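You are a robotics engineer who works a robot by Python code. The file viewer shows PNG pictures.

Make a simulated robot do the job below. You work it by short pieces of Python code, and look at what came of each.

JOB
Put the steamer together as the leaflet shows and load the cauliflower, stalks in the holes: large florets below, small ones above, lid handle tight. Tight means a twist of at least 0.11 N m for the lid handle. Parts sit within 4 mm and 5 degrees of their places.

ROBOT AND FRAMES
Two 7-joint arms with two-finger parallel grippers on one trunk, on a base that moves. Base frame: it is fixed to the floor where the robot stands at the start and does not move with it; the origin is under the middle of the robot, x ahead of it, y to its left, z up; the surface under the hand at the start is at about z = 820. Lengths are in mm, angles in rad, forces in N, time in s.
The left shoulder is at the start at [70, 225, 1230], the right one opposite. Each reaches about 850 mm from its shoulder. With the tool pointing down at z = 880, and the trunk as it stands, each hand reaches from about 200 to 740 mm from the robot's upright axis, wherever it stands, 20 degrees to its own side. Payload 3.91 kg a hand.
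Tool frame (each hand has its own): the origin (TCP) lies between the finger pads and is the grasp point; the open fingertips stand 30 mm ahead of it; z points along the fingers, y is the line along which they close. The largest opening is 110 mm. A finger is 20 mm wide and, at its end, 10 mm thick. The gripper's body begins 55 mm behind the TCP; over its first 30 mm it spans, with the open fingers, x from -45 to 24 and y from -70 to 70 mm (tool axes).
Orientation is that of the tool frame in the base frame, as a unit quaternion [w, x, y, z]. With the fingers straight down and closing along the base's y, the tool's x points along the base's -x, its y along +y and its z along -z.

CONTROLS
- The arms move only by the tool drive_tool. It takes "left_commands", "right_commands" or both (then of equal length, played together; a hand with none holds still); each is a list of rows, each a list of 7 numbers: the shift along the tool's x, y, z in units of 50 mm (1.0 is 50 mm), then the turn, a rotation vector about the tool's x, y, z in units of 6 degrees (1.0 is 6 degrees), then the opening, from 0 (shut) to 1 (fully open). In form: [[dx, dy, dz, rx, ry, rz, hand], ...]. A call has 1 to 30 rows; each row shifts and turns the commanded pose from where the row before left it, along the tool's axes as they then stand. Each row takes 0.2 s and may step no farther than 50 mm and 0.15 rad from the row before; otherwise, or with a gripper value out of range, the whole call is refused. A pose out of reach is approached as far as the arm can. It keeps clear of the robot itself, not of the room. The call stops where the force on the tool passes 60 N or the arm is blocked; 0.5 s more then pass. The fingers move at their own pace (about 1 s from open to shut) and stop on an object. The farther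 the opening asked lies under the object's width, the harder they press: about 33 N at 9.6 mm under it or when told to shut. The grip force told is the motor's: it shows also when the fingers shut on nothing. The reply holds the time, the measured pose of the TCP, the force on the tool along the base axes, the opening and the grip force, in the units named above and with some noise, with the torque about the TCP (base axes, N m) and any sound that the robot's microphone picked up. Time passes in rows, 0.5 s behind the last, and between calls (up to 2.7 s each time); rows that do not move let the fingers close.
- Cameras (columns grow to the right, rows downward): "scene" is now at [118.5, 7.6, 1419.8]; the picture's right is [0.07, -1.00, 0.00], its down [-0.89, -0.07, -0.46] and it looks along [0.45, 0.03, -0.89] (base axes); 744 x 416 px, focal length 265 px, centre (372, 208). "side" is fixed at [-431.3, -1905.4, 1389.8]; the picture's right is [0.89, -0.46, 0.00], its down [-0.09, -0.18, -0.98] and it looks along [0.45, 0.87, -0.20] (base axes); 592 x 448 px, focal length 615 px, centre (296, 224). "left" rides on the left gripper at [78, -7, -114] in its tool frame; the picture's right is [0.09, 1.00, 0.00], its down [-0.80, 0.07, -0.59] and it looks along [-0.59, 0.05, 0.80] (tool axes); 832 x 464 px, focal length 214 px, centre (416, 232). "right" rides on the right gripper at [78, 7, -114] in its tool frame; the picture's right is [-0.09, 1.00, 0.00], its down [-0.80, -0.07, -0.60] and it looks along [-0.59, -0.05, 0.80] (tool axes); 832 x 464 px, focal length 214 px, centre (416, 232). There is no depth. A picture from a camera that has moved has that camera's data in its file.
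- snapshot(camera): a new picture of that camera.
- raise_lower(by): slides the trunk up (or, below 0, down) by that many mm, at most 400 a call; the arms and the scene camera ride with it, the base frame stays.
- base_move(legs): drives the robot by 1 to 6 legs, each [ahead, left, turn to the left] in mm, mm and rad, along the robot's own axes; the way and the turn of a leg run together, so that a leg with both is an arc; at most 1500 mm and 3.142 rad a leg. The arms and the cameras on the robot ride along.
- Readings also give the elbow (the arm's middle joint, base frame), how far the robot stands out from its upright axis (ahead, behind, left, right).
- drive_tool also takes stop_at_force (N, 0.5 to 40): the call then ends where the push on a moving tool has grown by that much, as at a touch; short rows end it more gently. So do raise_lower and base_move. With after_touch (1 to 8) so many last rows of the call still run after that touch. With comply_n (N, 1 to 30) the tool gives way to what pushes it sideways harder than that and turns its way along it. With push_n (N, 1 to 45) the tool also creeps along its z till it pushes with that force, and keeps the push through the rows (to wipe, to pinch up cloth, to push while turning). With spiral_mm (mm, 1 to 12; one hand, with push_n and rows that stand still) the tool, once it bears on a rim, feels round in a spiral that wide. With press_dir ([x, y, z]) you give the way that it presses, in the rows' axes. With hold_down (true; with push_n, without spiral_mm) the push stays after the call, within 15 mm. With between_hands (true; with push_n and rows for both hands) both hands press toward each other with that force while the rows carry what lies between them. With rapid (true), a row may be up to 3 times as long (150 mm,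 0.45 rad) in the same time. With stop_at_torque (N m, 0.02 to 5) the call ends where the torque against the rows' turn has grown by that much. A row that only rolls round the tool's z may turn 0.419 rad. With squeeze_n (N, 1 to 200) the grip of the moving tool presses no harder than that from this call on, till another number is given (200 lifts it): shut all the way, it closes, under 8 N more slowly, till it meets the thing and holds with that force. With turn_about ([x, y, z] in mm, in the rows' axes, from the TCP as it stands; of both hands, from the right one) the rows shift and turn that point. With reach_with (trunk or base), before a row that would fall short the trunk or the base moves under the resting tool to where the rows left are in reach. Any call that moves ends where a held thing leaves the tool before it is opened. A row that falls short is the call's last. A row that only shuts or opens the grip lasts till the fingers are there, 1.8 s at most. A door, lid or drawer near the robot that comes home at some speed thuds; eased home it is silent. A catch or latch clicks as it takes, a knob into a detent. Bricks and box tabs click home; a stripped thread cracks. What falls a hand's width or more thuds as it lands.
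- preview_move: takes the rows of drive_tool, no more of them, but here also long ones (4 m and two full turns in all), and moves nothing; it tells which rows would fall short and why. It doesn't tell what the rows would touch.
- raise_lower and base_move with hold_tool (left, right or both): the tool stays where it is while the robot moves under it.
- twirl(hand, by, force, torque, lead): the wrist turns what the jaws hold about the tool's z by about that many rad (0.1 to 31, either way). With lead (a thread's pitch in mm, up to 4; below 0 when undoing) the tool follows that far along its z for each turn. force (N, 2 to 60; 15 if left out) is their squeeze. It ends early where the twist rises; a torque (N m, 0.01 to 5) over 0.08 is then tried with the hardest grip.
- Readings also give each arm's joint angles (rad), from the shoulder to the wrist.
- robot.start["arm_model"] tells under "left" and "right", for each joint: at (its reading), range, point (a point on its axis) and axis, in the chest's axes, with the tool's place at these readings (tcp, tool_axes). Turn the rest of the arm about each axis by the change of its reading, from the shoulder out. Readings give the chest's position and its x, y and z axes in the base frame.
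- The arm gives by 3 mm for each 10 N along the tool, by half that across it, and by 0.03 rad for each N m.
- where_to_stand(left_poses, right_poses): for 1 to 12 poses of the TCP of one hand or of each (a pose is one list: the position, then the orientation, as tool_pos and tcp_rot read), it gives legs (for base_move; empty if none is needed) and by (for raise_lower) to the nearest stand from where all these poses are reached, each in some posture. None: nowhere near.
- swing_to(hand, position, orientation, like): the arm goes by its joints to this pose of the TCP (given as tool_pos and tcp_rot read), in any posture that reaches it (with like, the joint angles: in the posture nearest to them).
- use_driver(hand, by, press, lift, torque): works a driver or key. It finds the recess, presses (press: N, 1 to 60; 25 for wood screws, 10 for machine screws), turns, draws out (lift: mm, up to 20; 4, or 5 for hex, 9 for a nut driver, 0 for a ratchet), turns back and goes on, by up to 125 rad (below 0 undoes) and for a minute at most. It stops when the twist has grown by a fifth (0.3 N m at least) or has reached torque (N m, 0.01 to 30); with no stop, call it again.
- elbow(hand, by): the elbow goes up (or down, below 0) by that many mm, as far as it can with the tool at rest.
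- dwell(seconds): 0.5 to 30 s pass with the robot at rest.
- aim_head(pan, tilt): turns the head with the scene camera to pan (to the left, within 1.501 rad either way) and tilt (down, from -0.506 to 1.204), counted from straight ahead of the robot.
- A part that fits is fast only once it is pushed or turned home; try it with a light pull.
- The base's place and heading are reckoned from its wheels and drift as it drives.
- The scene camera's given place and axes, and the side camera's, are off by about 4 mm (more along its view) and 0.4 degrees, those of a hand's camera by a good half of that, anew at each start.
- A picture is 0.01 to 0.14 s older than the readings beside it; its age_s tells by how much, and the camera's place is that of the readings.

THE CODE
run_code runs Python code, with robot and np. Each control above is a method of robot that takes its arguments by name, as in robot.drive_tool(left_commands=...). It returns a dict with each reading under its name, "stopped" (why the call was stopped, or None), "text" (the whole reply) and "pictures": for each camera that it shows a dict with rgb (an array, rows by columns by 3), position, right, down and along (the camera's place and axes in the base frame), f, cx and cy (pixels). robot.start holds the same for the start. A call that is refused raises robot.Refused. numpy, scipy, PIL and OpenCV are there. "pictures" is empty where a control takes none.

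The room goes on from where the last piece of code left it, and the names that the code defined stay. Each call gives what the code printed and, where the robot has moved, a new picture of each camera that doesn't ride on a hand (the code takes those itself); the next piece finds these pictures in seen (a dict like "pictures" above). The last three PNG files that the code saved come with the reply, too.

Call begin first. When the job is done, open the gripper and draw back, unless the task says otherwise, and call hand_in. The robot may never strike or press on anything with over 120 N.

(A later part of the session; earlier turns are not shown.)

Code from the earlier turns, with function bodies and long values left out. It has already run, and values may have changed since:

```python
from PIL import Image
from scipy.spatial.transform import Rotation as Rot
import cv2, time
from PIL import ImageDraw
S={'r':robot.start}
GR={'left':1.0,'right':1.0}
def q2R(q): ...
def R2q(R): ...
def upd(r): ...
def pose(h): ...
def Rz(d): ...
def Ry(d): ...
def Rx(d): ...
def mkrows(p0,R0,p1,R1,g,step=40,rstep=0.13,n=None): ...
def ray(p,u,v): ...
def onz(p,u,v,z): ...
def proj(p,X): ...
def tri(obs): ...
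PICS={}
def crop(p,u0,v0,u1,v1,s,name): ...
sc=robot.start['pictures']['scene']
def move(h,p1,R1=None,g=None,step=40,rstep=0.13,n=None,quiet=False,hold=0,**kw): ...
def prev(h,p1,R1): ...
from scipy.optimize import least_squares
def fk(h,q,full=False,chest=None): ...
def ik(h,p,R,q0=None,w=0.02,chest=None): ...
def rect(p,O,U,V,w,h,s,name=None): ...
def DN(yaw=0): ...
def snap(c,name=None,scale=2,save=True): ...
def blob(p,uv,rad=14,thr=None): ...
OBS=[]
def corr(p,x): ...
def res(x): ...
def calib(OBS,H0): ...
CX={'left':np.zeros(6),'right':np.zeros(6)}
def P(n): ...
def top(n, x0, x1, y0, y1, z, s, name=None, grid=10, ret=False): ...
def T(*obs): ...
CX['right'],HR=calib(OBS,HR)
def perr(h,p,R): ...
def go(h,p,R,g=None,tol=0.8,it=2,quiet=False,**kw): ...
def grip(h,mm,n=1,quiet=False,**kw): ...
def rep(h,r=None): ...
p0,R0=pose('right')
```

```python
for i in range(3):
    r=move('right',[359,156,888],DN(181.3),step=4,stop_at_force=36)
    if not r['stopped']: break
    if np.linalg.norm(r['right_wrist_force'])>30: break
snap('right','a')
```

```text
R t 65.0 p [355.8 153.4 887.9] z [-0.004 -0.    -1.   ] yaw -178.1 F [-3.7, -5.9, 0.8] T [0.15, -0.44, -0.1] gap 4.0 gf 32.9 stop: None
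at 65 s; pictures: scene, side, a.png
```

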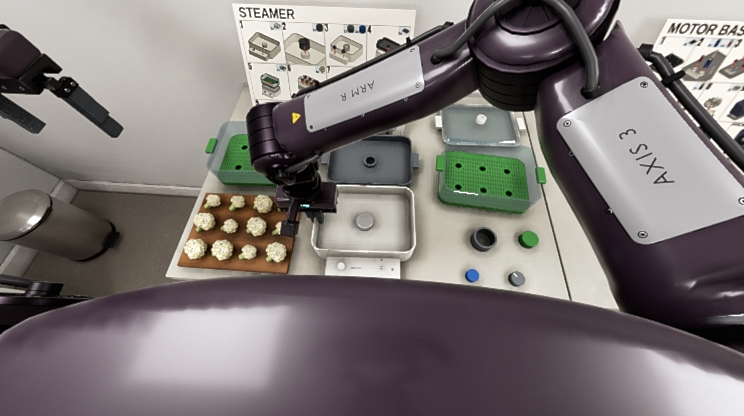

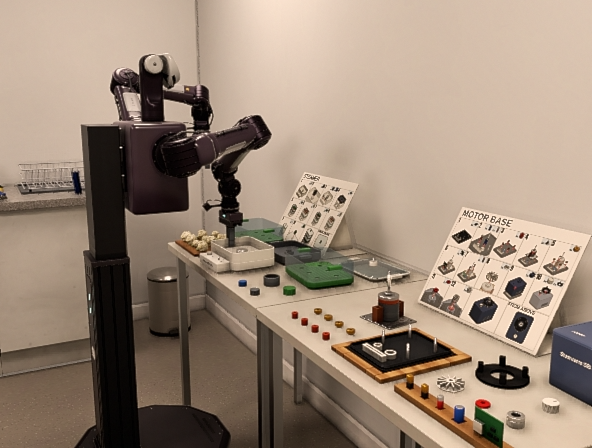

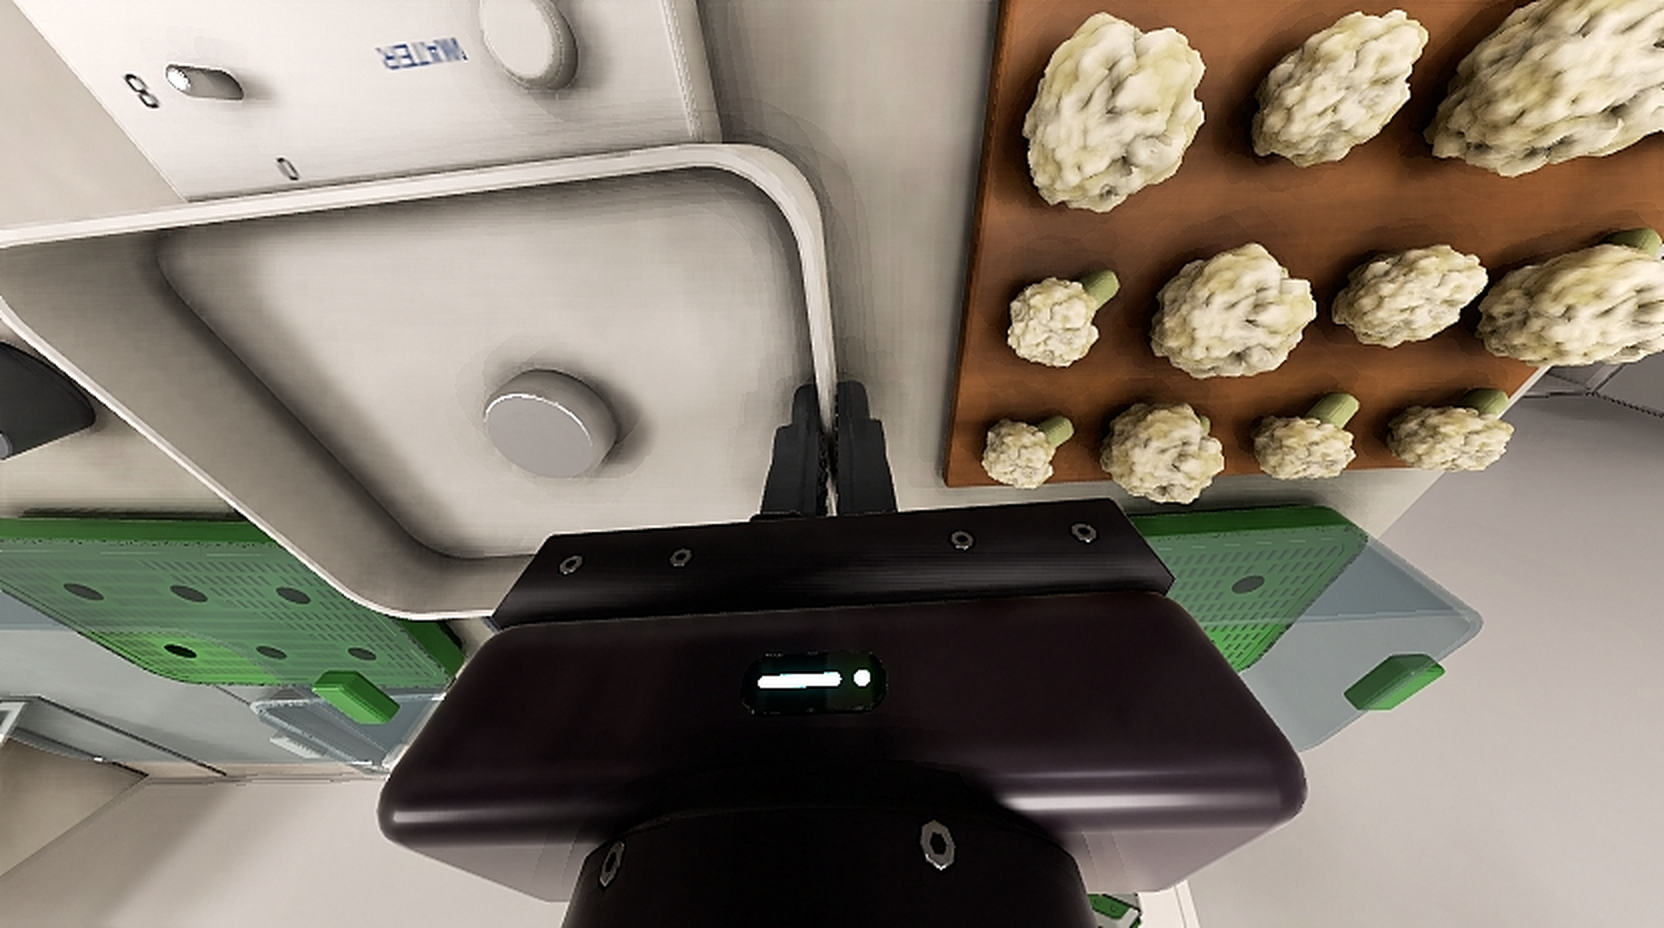

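```python
grip('right',30,n=2)
p0,R0=pose('right')
move('right',p0+[0,0,70],step=20,quiet=True)
go('right',[340,90,950],DN(180),g=1);snap('right','E1',save=False)
go('right',[335,-5,935],DN(180),g=1);snap('right','E2')
go('right',[380,40,935],DN(180),g=1);snap('right','E3',save=False)
top('E2',215,300,-40,130,860,9,'a');top('E1',215,300,-40,130,860,9,'b')
```

```text
R t 66.3 p [355.9 153.4 888.3] z [-0.004 -0.002 -1.   ] yaw -178.1 F [0.08, -0.81, -0.2] T [0.0, -0.03, 0.03] gap 29.8 gf 0.1 stop: None
R t 69.9 p [341.1  91.7 950. ] z [-0.002  0.004 -1.   ] yaw -179.8 F [-0.6, -0.3, -0.4] T [0.03, -0.01, 0.02] gap 110.0 gf 0.0 stop: None
R t 72.4 p [336.8  -5.3 933.8] z [-0.006  0.002 -1.   ] yaw -179.8 F [0.2, -1.2, -0.2] T [0.01, 0.02, 0.01] gap 110.0 gf 0.1 stop: None
R t 74.5 p [379.2  38.5 933.7] z [ 0.  0. -1.] yaw -179.8 F [0.4, -0.3, -0.2] T [0.0, 0.04, 0.04] gap 110.0 gf 0.0 stop: None
at 74 s; pictures: scene, side, E2.png, a.png, b.png
```

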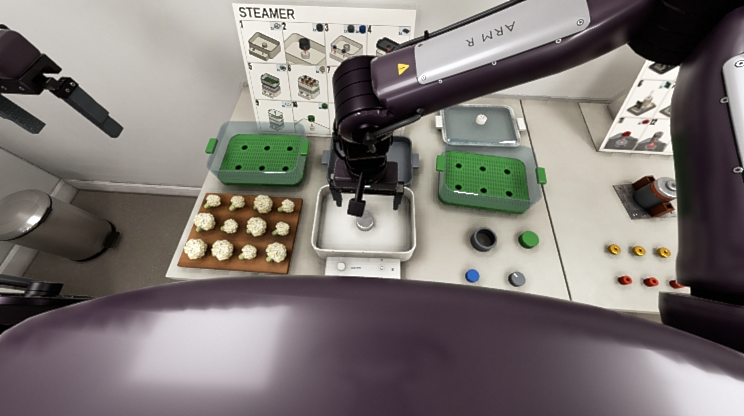

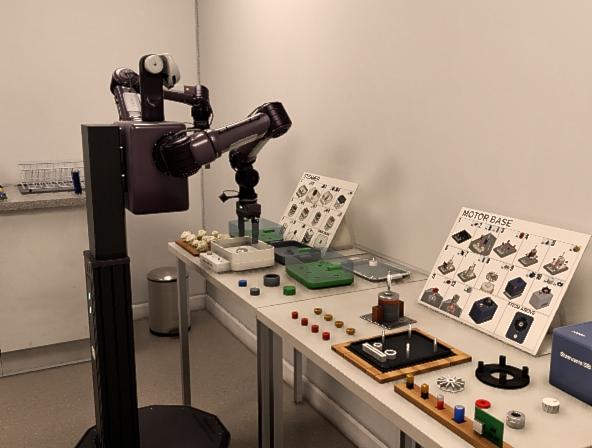

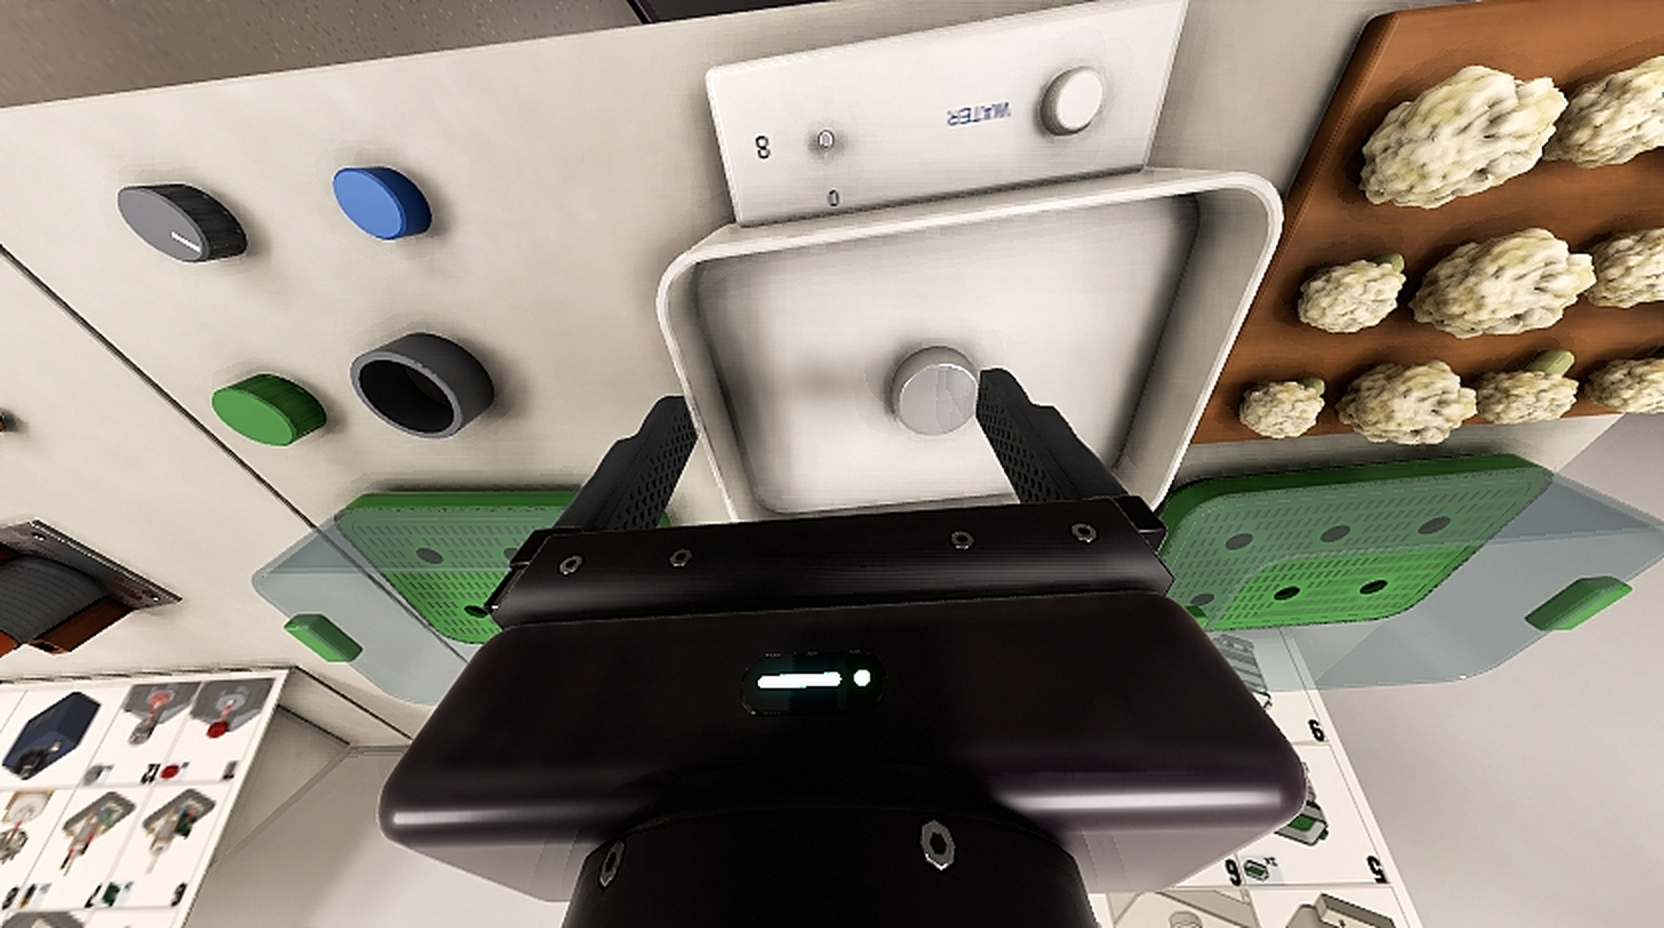

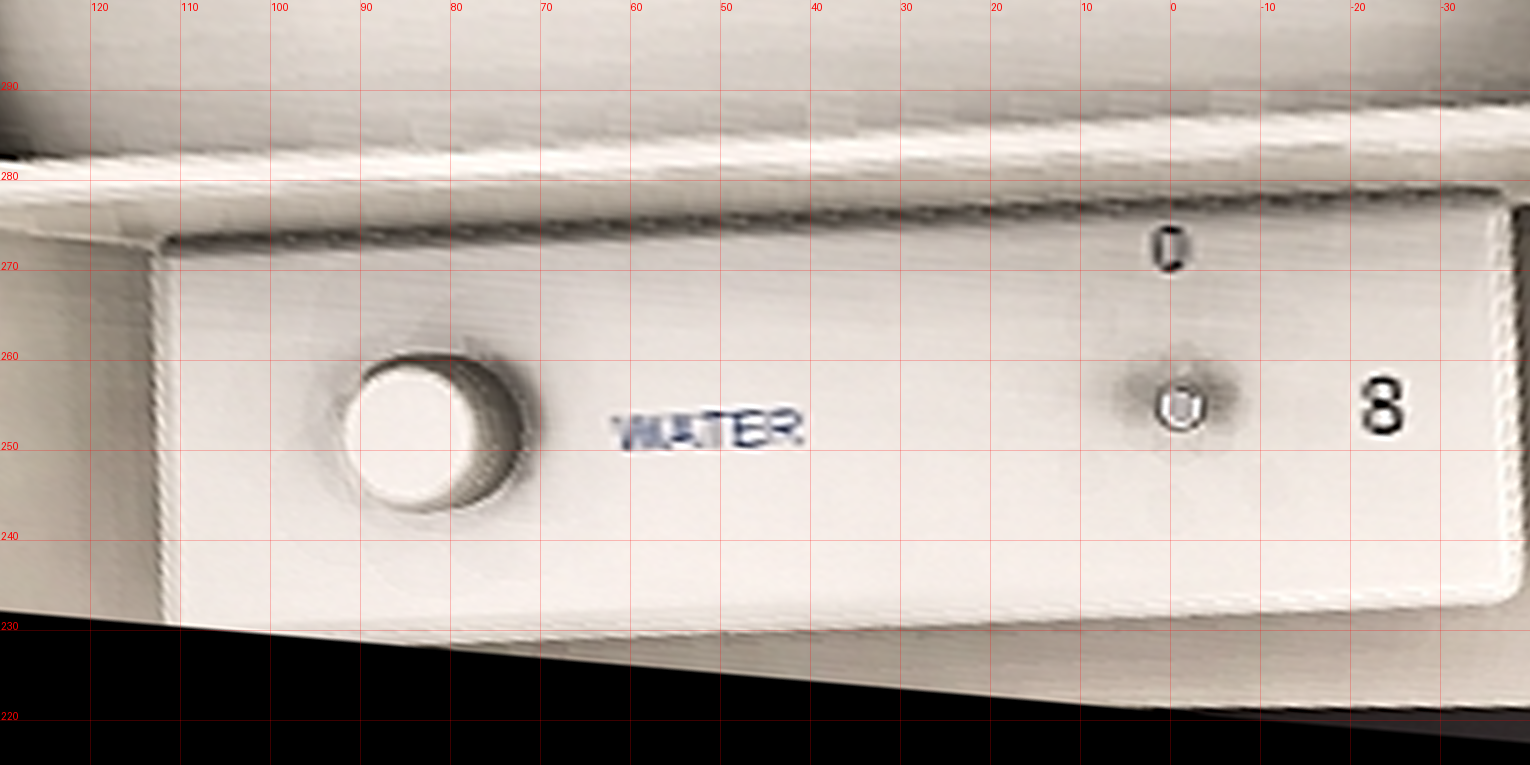

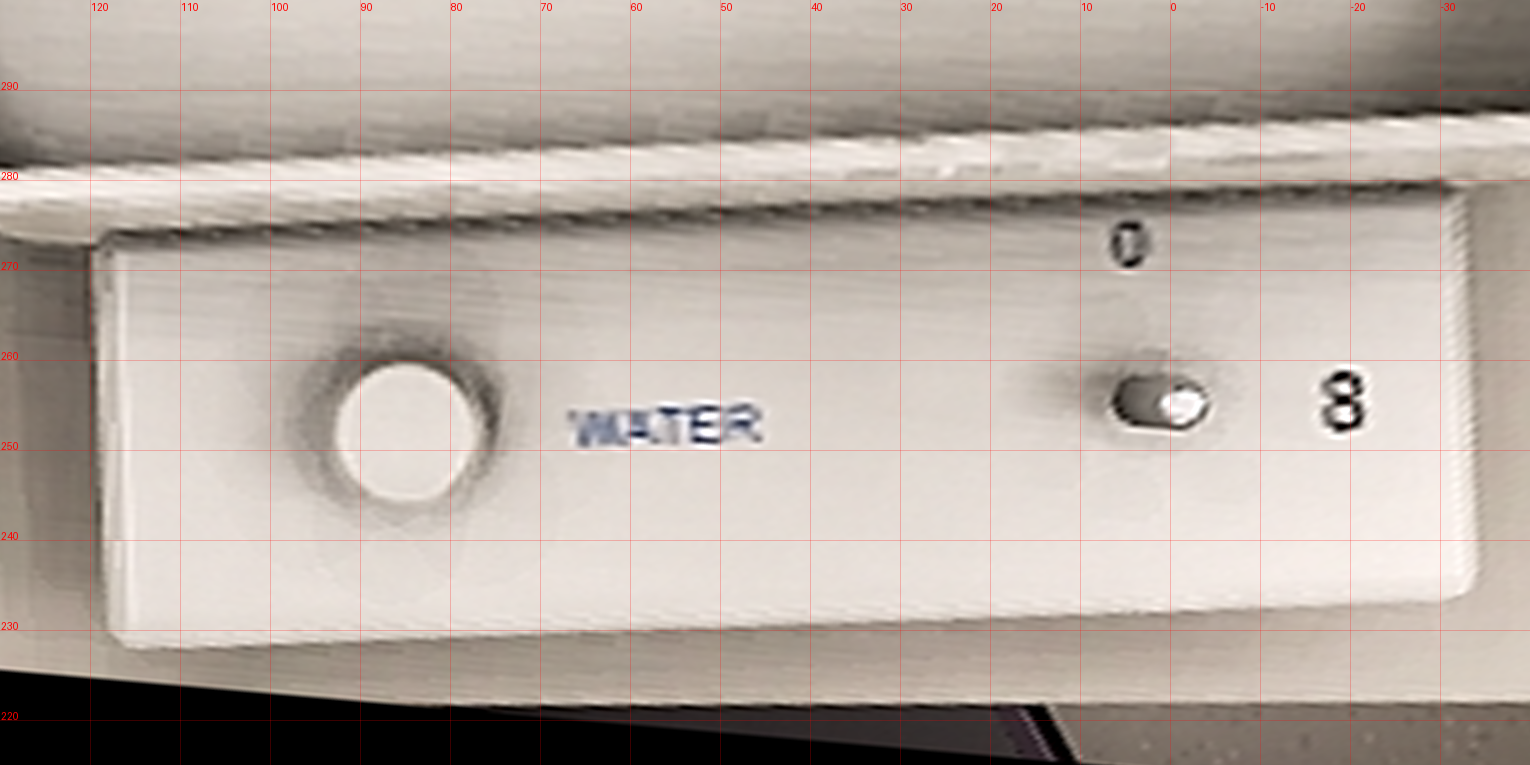

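```python
move('right',[380,-40,1030],DN(179),quiet=True)
move('right',[360,-200,1030],DN(90),quiet=True)
move('right',[320,-230,1030],DN(0),quiet=True)
go('right',[290,-232,900],DN(0));snap('right','F1',save=False)
go('right',[290,-335,900],DN(0));snap('right','F2',save=False)
top('F1',230,400,-380,-170,841,7,'a');top('F2',230,400,-380,-170,841,7,'b')
```

```text
R t 84.1 p [ 289.7 -232.1  899.8] z [-0.008 -0.01  -1.   ] yaw 0.2 F [-0.4, -0.6, -0.5] T [0.02, -0.08, 0.02] gap 110.0 gf 0.0 stop: None
R t 87.2 p [ 289.7 -335.9  900.6] z [ 0.002 -0.006 -1.   ] yaw 0.2 F [0.7, 0.3, 0.4] T [0.0, 0.03, 0.0] gap 110.0 gf 0.1 stop: None
at 87 s; pictures: scene, side, a.png, b.png
```

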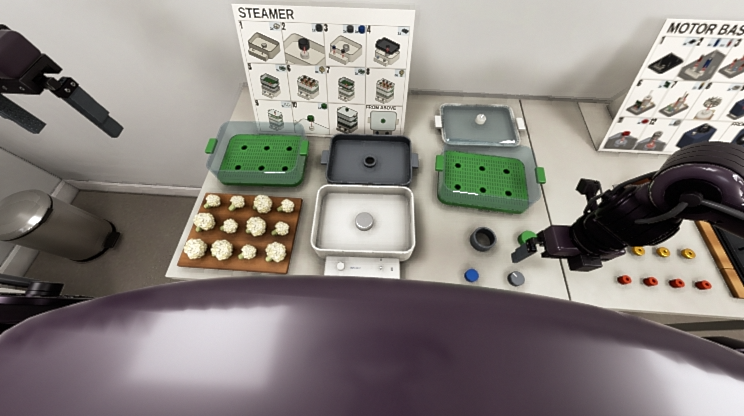

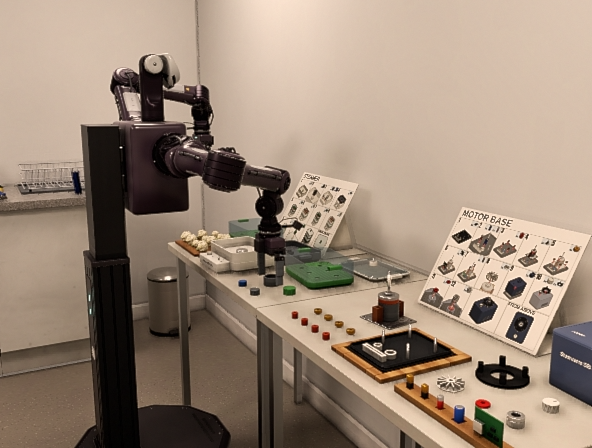

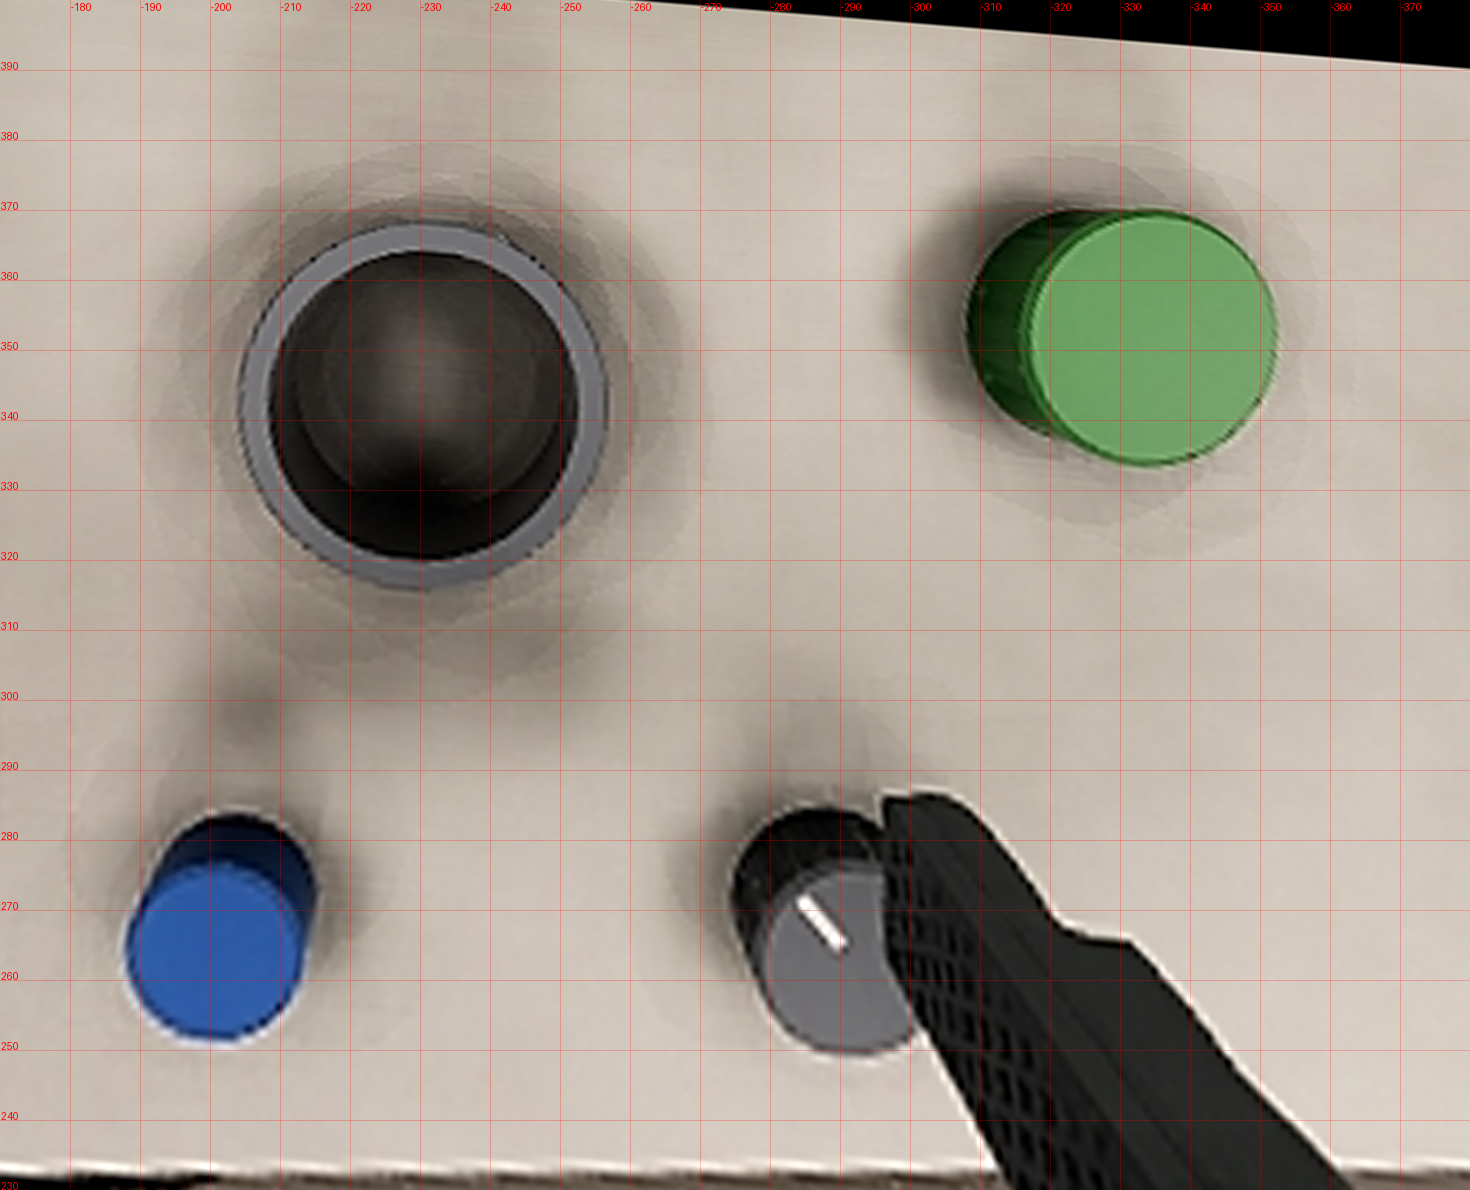

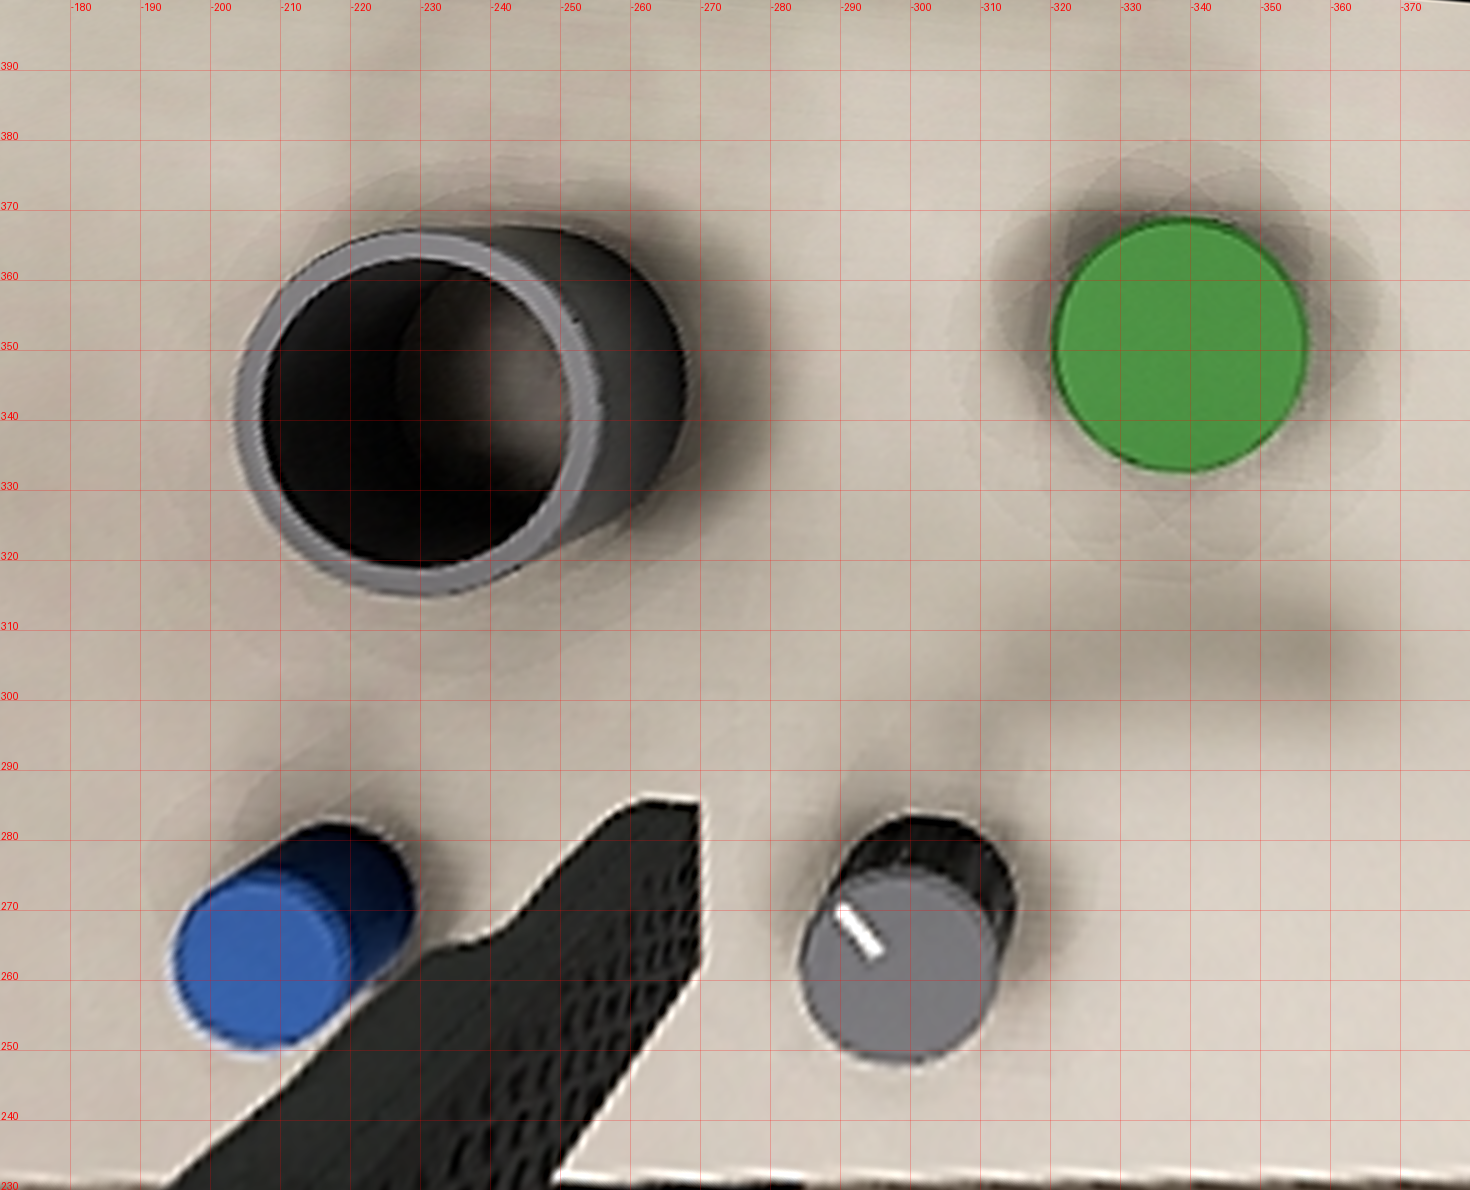

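```python
print(S['r']['robot x, y, heading'],S['r']['chest position'],S['r']['chest axes'])
s1=seen['scene'];print(sc['position'],s1['position'],sc['along'],s1['along'])
HL=None
def holes(p,H,rad=8):
    out=[]
    for X in H:
        b=blob(p,proj(p,X),rad);out.append(onz(p,*b[0],X[2]) if b else [np.nan]*3)
    return np.array(out)
def tm(a,b,u0,v0,u1,v1):
    A=a['rgb'][v0:v1,u0:u1].mean(2).astype(np.float32);B=b['rgb'][v0:v1,u0:u1].mean(2).astype(np.float32)
    w=np.eye(2,3,dtype=np.float32);cv2.findTransformECC(A,B,w,cv2.MOTION_TRANSLATION);c=np.array([(u0+u1)/2,(v0+v1)/2])
    return onz(b,*(c+w[:,2]),830)-onz(a,*c,830)
print(tm(sc,s1,180,190,300,275),tm(sc,s1,445,150,520,205),tm(sc,s1,460,225,500,285))
ims=[np.array(top(n,300,385,-275,-190,842,4)) for n in ['A1','A2','A3','A4','C1','C4','B1','B2','E2','E3','F1','F2']]
Image.fromarray(np.vstack([np.hstack(ims[i*4:i*4+4]) for i in range(3)])).save('a.png')
```

```text
[1.2, 3.0, -0.006] [3.6, -0.5, 1231.0] [[1.0, 0.0, -0.0024], [0.0, 1.0, -0.0001], [0.0024, 0.0001, 1.0]]
[ 118.5    7.6 1419.8] [ 117.4    4.8 1420.5] [ 0.455  0.031 -0.89 ] [ 0.455  0.033 -0.89 ]
[ 0.11  -0.125  0.   ] [ 0.472 -0.115  0.   ] [-1.269 -0.558  0.   ]
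at 87 s; pictures: a.png
```

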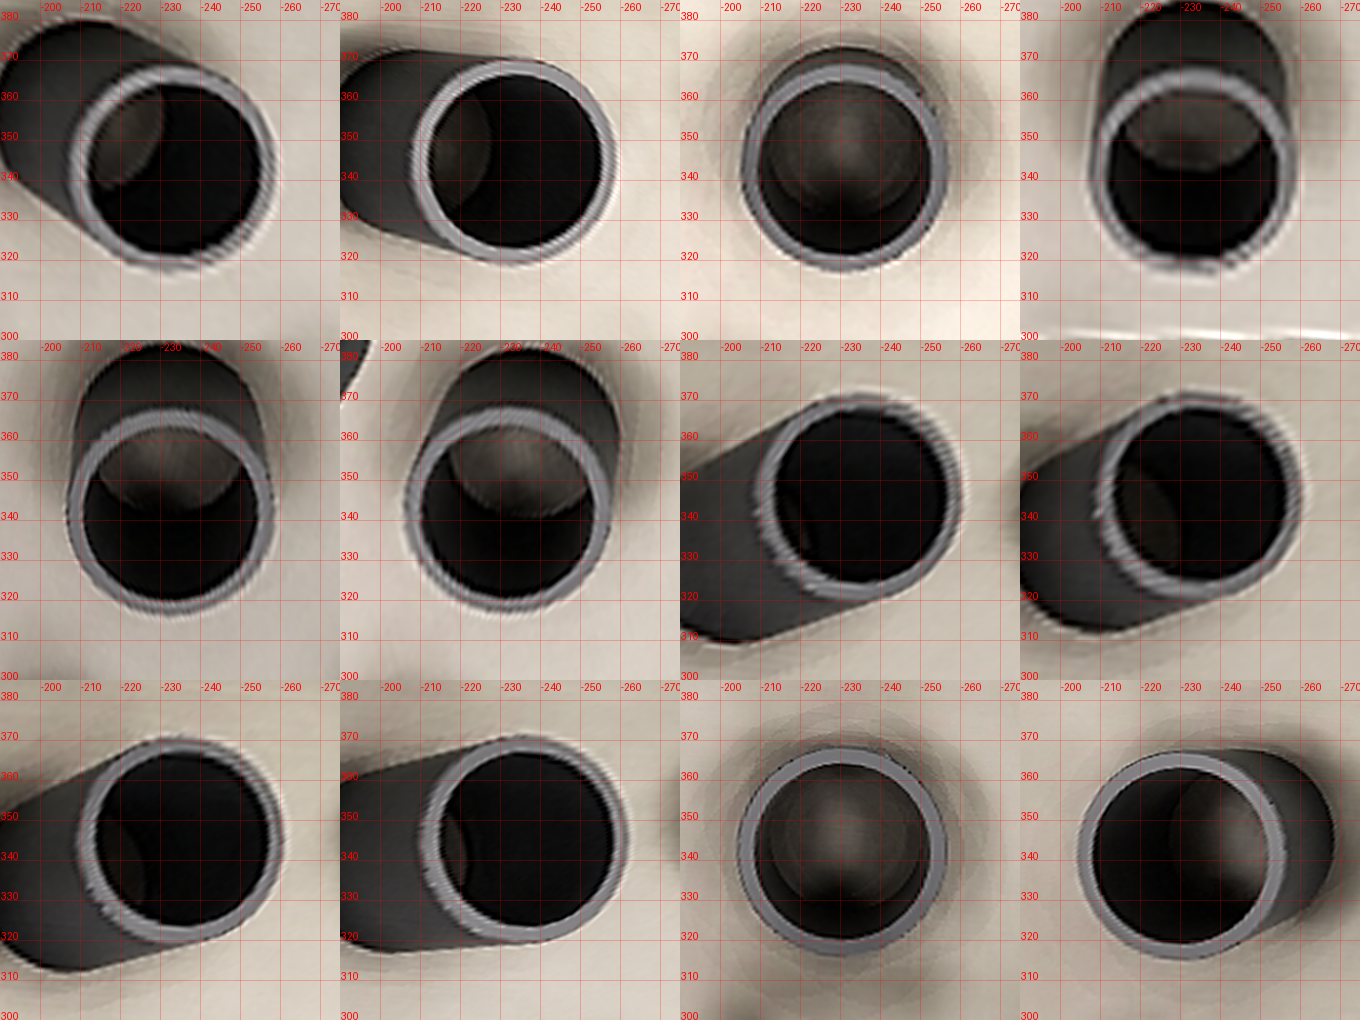

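```python
def touch(h,dist,step=1.5,f=3,dirv=(0,0,-1),quiet=False,**kw):
    p0,R0=pose(h);d=R0.T@np.array(dirv,float)*step/50
    n=int(np.ceil(dist/step));r=None
    while n>0:
        k=min(n,30);n-=k
        r=upd(robot.drive_tool(**{h+'_commands':[[*map(float,d),0,0,0,GR[h]]]*k},stop_at_force=f,**kw))
        if r['stopped']: break
    if not quiet: rep(h)
    return r
def rep(h,r=None):
    r=r or S['r']
    p,R=np.array(r[h+'_tool_pos']),q2R(r[h+'_tcp_rot'])
    print(h[0].upper(),'t',r['clock'],'p',p,'z',R[:,2],'yaw %.1f'%np.degrees(np.arctan2(R[0,1],-R[1,1])),'F',r.get(h+'_mean force',r[h+'_wrist_force']),'T',r[h+'_torque'],'gap',r[h+'_finger_gap'],'gf',r[h+'_grasp_force'])
    extra=[l[:400] for l in r['text'].split('\n') if not any(l.startswith(k) for k in ['clock','left_','right_','trunk travel','robot x','stands out','chest','head pan','right joints allow','left joints allow'])]
    if extra: print('    >>',' | '.join(extra))
go('right',[300,-272,900],DN(0),g=0,quiet=True);grip('right',0,quiet=True)
go('right',[300,-272,860],DN(0))
snap('right','G0')
touch('right',25,step=1)
upd(robot.dwell(seconds=0.5));rep('right')
move('right',[300,-272,905],DN(0))
```

```text
R t 91.8 p [ 300.2 -271.3  861.1] z [ 0.006  0.004 -1.   ] yaw 0.0 F [1.3, -0.4, 0.7] T [0.0, -0.01, 0.01] gap 0.1 gf 25.8
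R t 94.6 p [ 300.8 -272.   850.6] z [ 0.006  0.004 -1.   ] yaw 0.0 F [0.4, 0.2, 0.0] T [-0.02, 0.0, -0.01] gap 0.1 gf 25.5
    >> stopped in row 12 (right hand): the force on the tool changed by as much as was asked; the commanded pose now lies on the row's line, as far along as the tool got
R t 95.2 p [ 299.9 -271.8  848.7] z [ 0.006  0.002 -1.   ] yaw -0.1 F [0.62, 0.19, 0.86] T [-0.01, -0.03, 0.04] gap 0.1 gf 25.5
R t 96.1 p [ 298.6 -273.3  905.2] z [ 0.002  0.002 -1.   ] yaw 0.0 F [0.4, 0.5, -0.1] T [0.02, -0.02, -0.02] gap 0.1 gf 25.7
at 96 s; pictures: scene, side, G0.png
```

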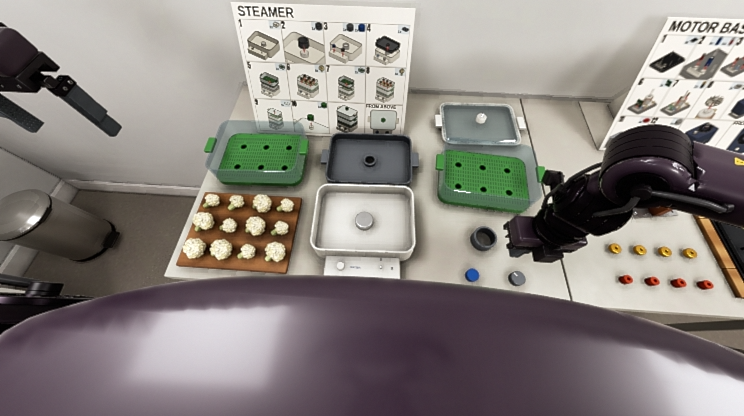

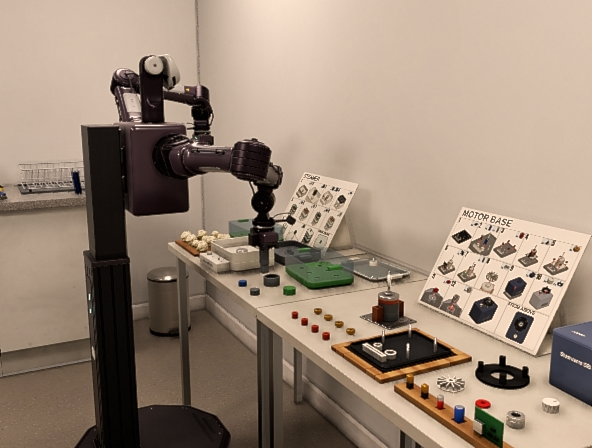

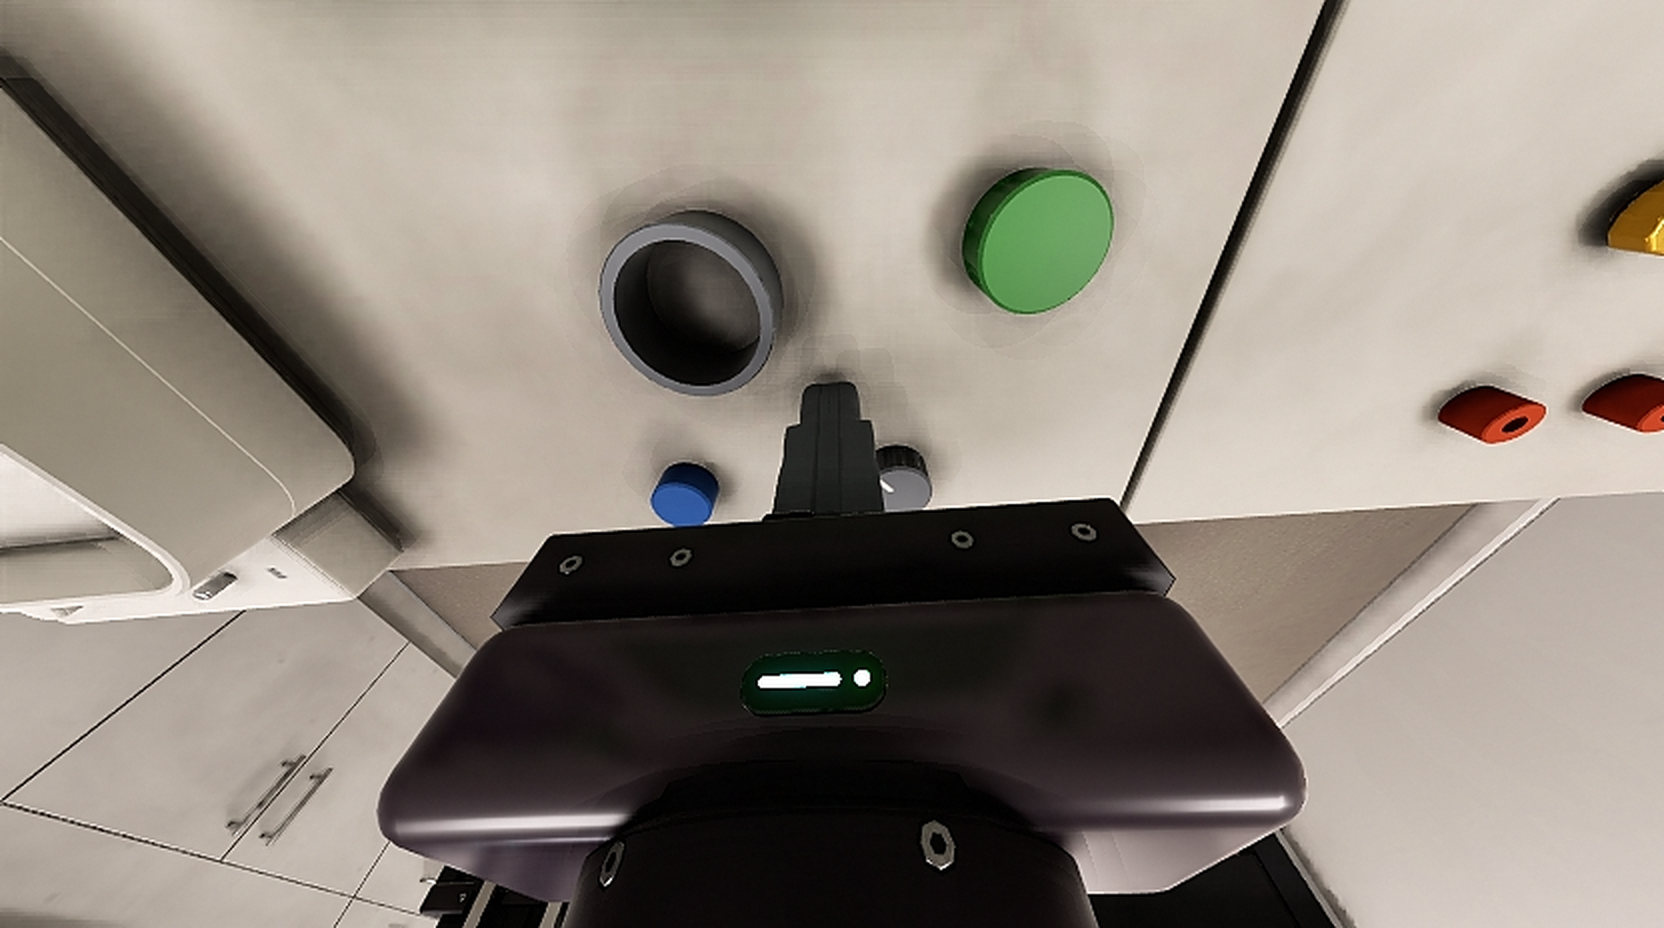

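```python
def tool2w(n,X):
    t,R=PICS[n]['tool'];return t+np.array(X,float)@R.T
def overlay(n,pts,box,s,name=None,col=(255,0,0),lines=None):
    p=P(n);u0,v0,u1,v1=box
    I=Image.fromarray(p['rgb'][v0:v1,u0:u1]).resize((int((u1-u0)*s),int((v1-v0)*s)),Image.BICUBIC);d=ImageDraw.Draw(I)
    for uv in (proj(p,np.array(pts)) if len(pts) else []):
        x,y=(uv[0]-u0)*s,(uv[1]-v0)*s;d.ellipse([x-1.5,y-1.5,x+1.5,y+1.5],fill=col)
    for L in lines or []:
        uv=(proj(p,np.array(L))-[u0,v0])*s;d.line([tuple(x) for x in uv],fill=col,width=1)
    if name: I.save(name+'.png')
    return I
def fing(n,gap):
    return [tool2w(n,[[-10,s*gap/2,0],[-10,s*gap/2,30],[10,s*gap/2,30],[10,s*gap/2,0]]) for s in(1,-1)]
def bright(n,gm=0.5):
    q=dict(PICS[n]);q['rgb']=(255*(q['rgb']/255.)**gm).astype(np.uint8);PICS['_b']=q;return '_b'
overlay(bright('F1'),[],(300,170,530,260),7,'a',lines=fing('F1',110))
overlay(bright('G0'),[],(370,170,460,260),7,'b',lines=fing('G0',0))
ims=[np.array(top(n,200,260,-440,-380,z,5)) for z in(815,820) for n in ['A3','F2','G0','B2']]
Image.fromarray(np.vstack([np.hstack(ims[i*4:i*4+4]) for i in range(2)])).save('c.png')
```

```text
at 96 s; pictures: a.png, b.png, c.png
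```

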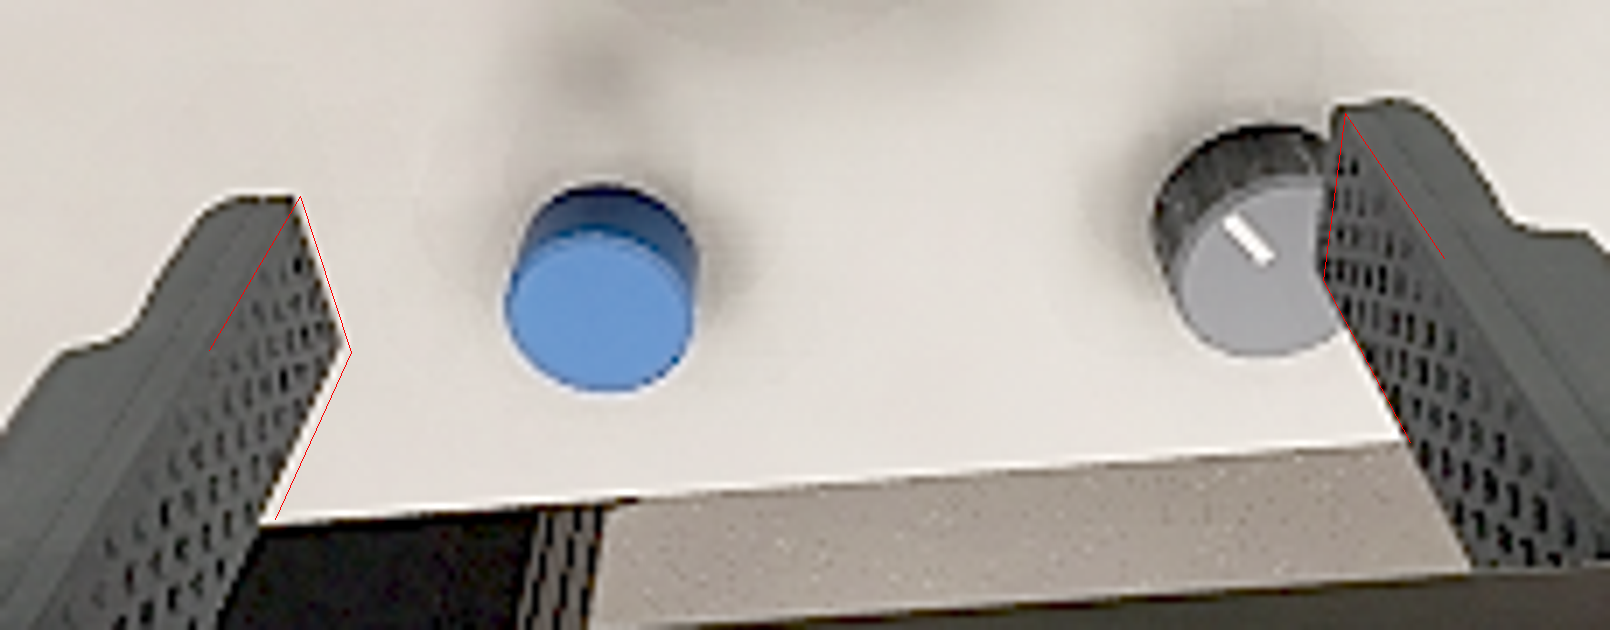

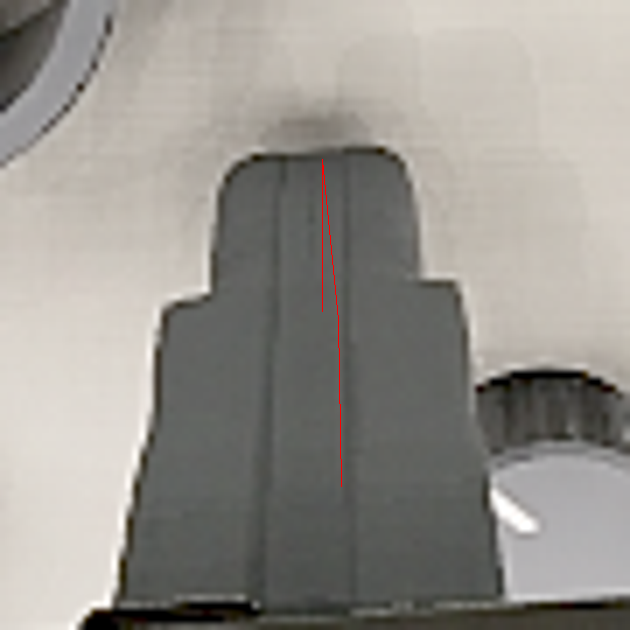

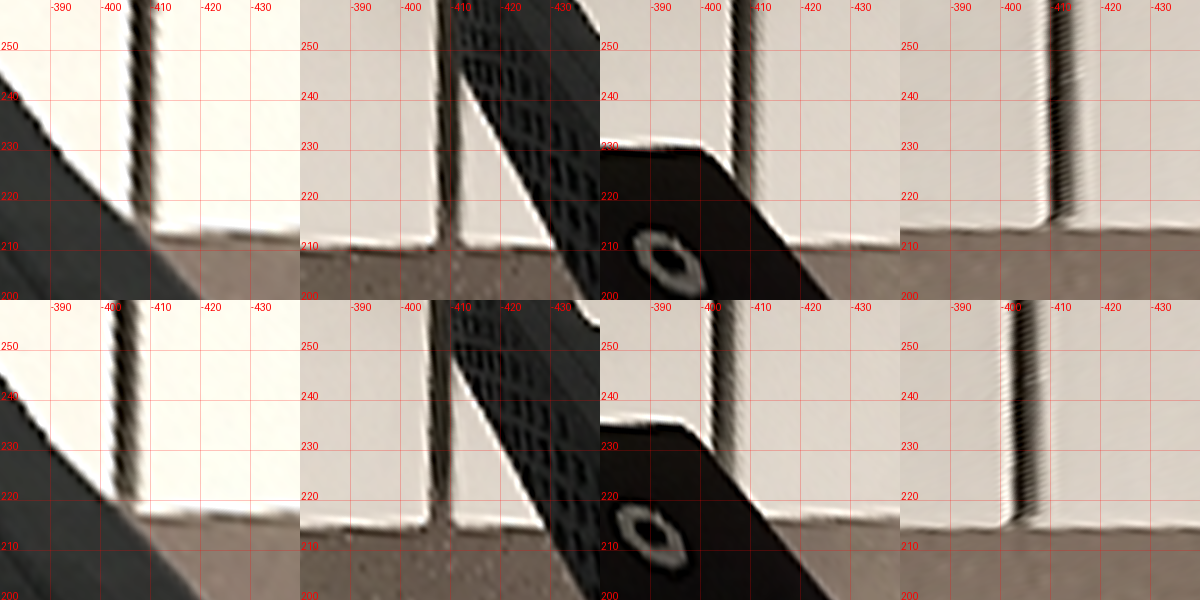

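```python
FO=[([10,-55.05,30],(300+295/7,170+197/7)),([-10,-55.05,30],(300+343/7,170+348/7)),([10,55.05,30],(300+1335/7,170+105/7)),([-10,55.05,30],(300+1317/7,170+272/7))]
FO=[(tool2w('F1',X),uv) for X,uv in FO]
def calib2(OBS,H0,FO,fn,hz=None):
    names=sorted(set(o[0] for o in OBS));nv=len(names);nh=len(H0)
    def res(x):
        X=x[6:6+3*nh].reshape(-1,3);V=x[6+3*nh:].reshape(-1,6)
        cs={n:corr(PICS[n],x[:6]+V[i]) for i,n in enumerate(names)};cf=corr(PICS[fn],x[:6])
        return np.r_[np.concatenate([proj(cs[n],X[j])-uv for n,j,uv in OBS])/0.12,x[:3]/2,x[3:6]/0.003,(V/[.6,.6,.6,.0015,.0015,.0015]).ravel(),(X[:,2]-X[:,2].mean())/0.1,np.concatenate([proj(cf,X_)-uv for X_,uv in FO])/0.5,(X[:,2].mean()-hz)/1 if hz else 0]
    s=least_squares(res,np.r_[np.zeros(6),H0.ravel(),np.zeros(6*nv)],x_scale='jac')
    print(s.x[:3],np.degrees(s.x[3:6]));print(s.x[6:6+3*nh].reshape(-1,3));print(s.fun[-9:]*0.5);print((s.x[6+3*nh:].reshape(-1,6)*[1,1,1,1000,1000,1000]).std(0))
    return s.x[:6],s.x[6:6+3*nh].reshape(-1,3)
CX['right'],HR=calib2(OBS,HR,FO,'F1')
go('right',[342.5,-230.5,900],DN(0),g=75/110)
snap('right','G1',save=False)
ims=[np.array(top(n,305,380,-268,-193,846,6)) for n in ['F1','G0','G1']]
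ims2=[np.array(top(n,320,395,5,80,862,6)) for n in ['E1','E2','E3']]
Image.fromarray(np.vstack([np.hstack(ims),np.hstack(ims2)])).save('a.png')
```

```text
[ 0.825 -0.927 -1.908] [-0.03  -0.155  0.063]
[[ 540.965 -186.896  841.685]
 [ 535.87  -248.67   841.662]
 [ 530.763 -310.482  841.711]
 [ 475.194 -181.462  841.648]
 [ 470.143 -243.216  841.648]
 [ 465.003 -305.019  841.642]]
[ 0.271 -0.781  0.641 -0.073  0.573  0.49   0.046  0.552  0.   ]
[0.326 0.344 0.394 0.602 0.755 0.613]
R t 99.1 p [ 342.8 -229.3  900. ] z [-0.002 -0.002 -1.   ] yaw 0.5 F [0.2, 0.5, 0.2] T [-0.04, 0.02, 0.02] gap 75.6 gf 0.1
at 99 s; pictures: scene, side, a.png
```

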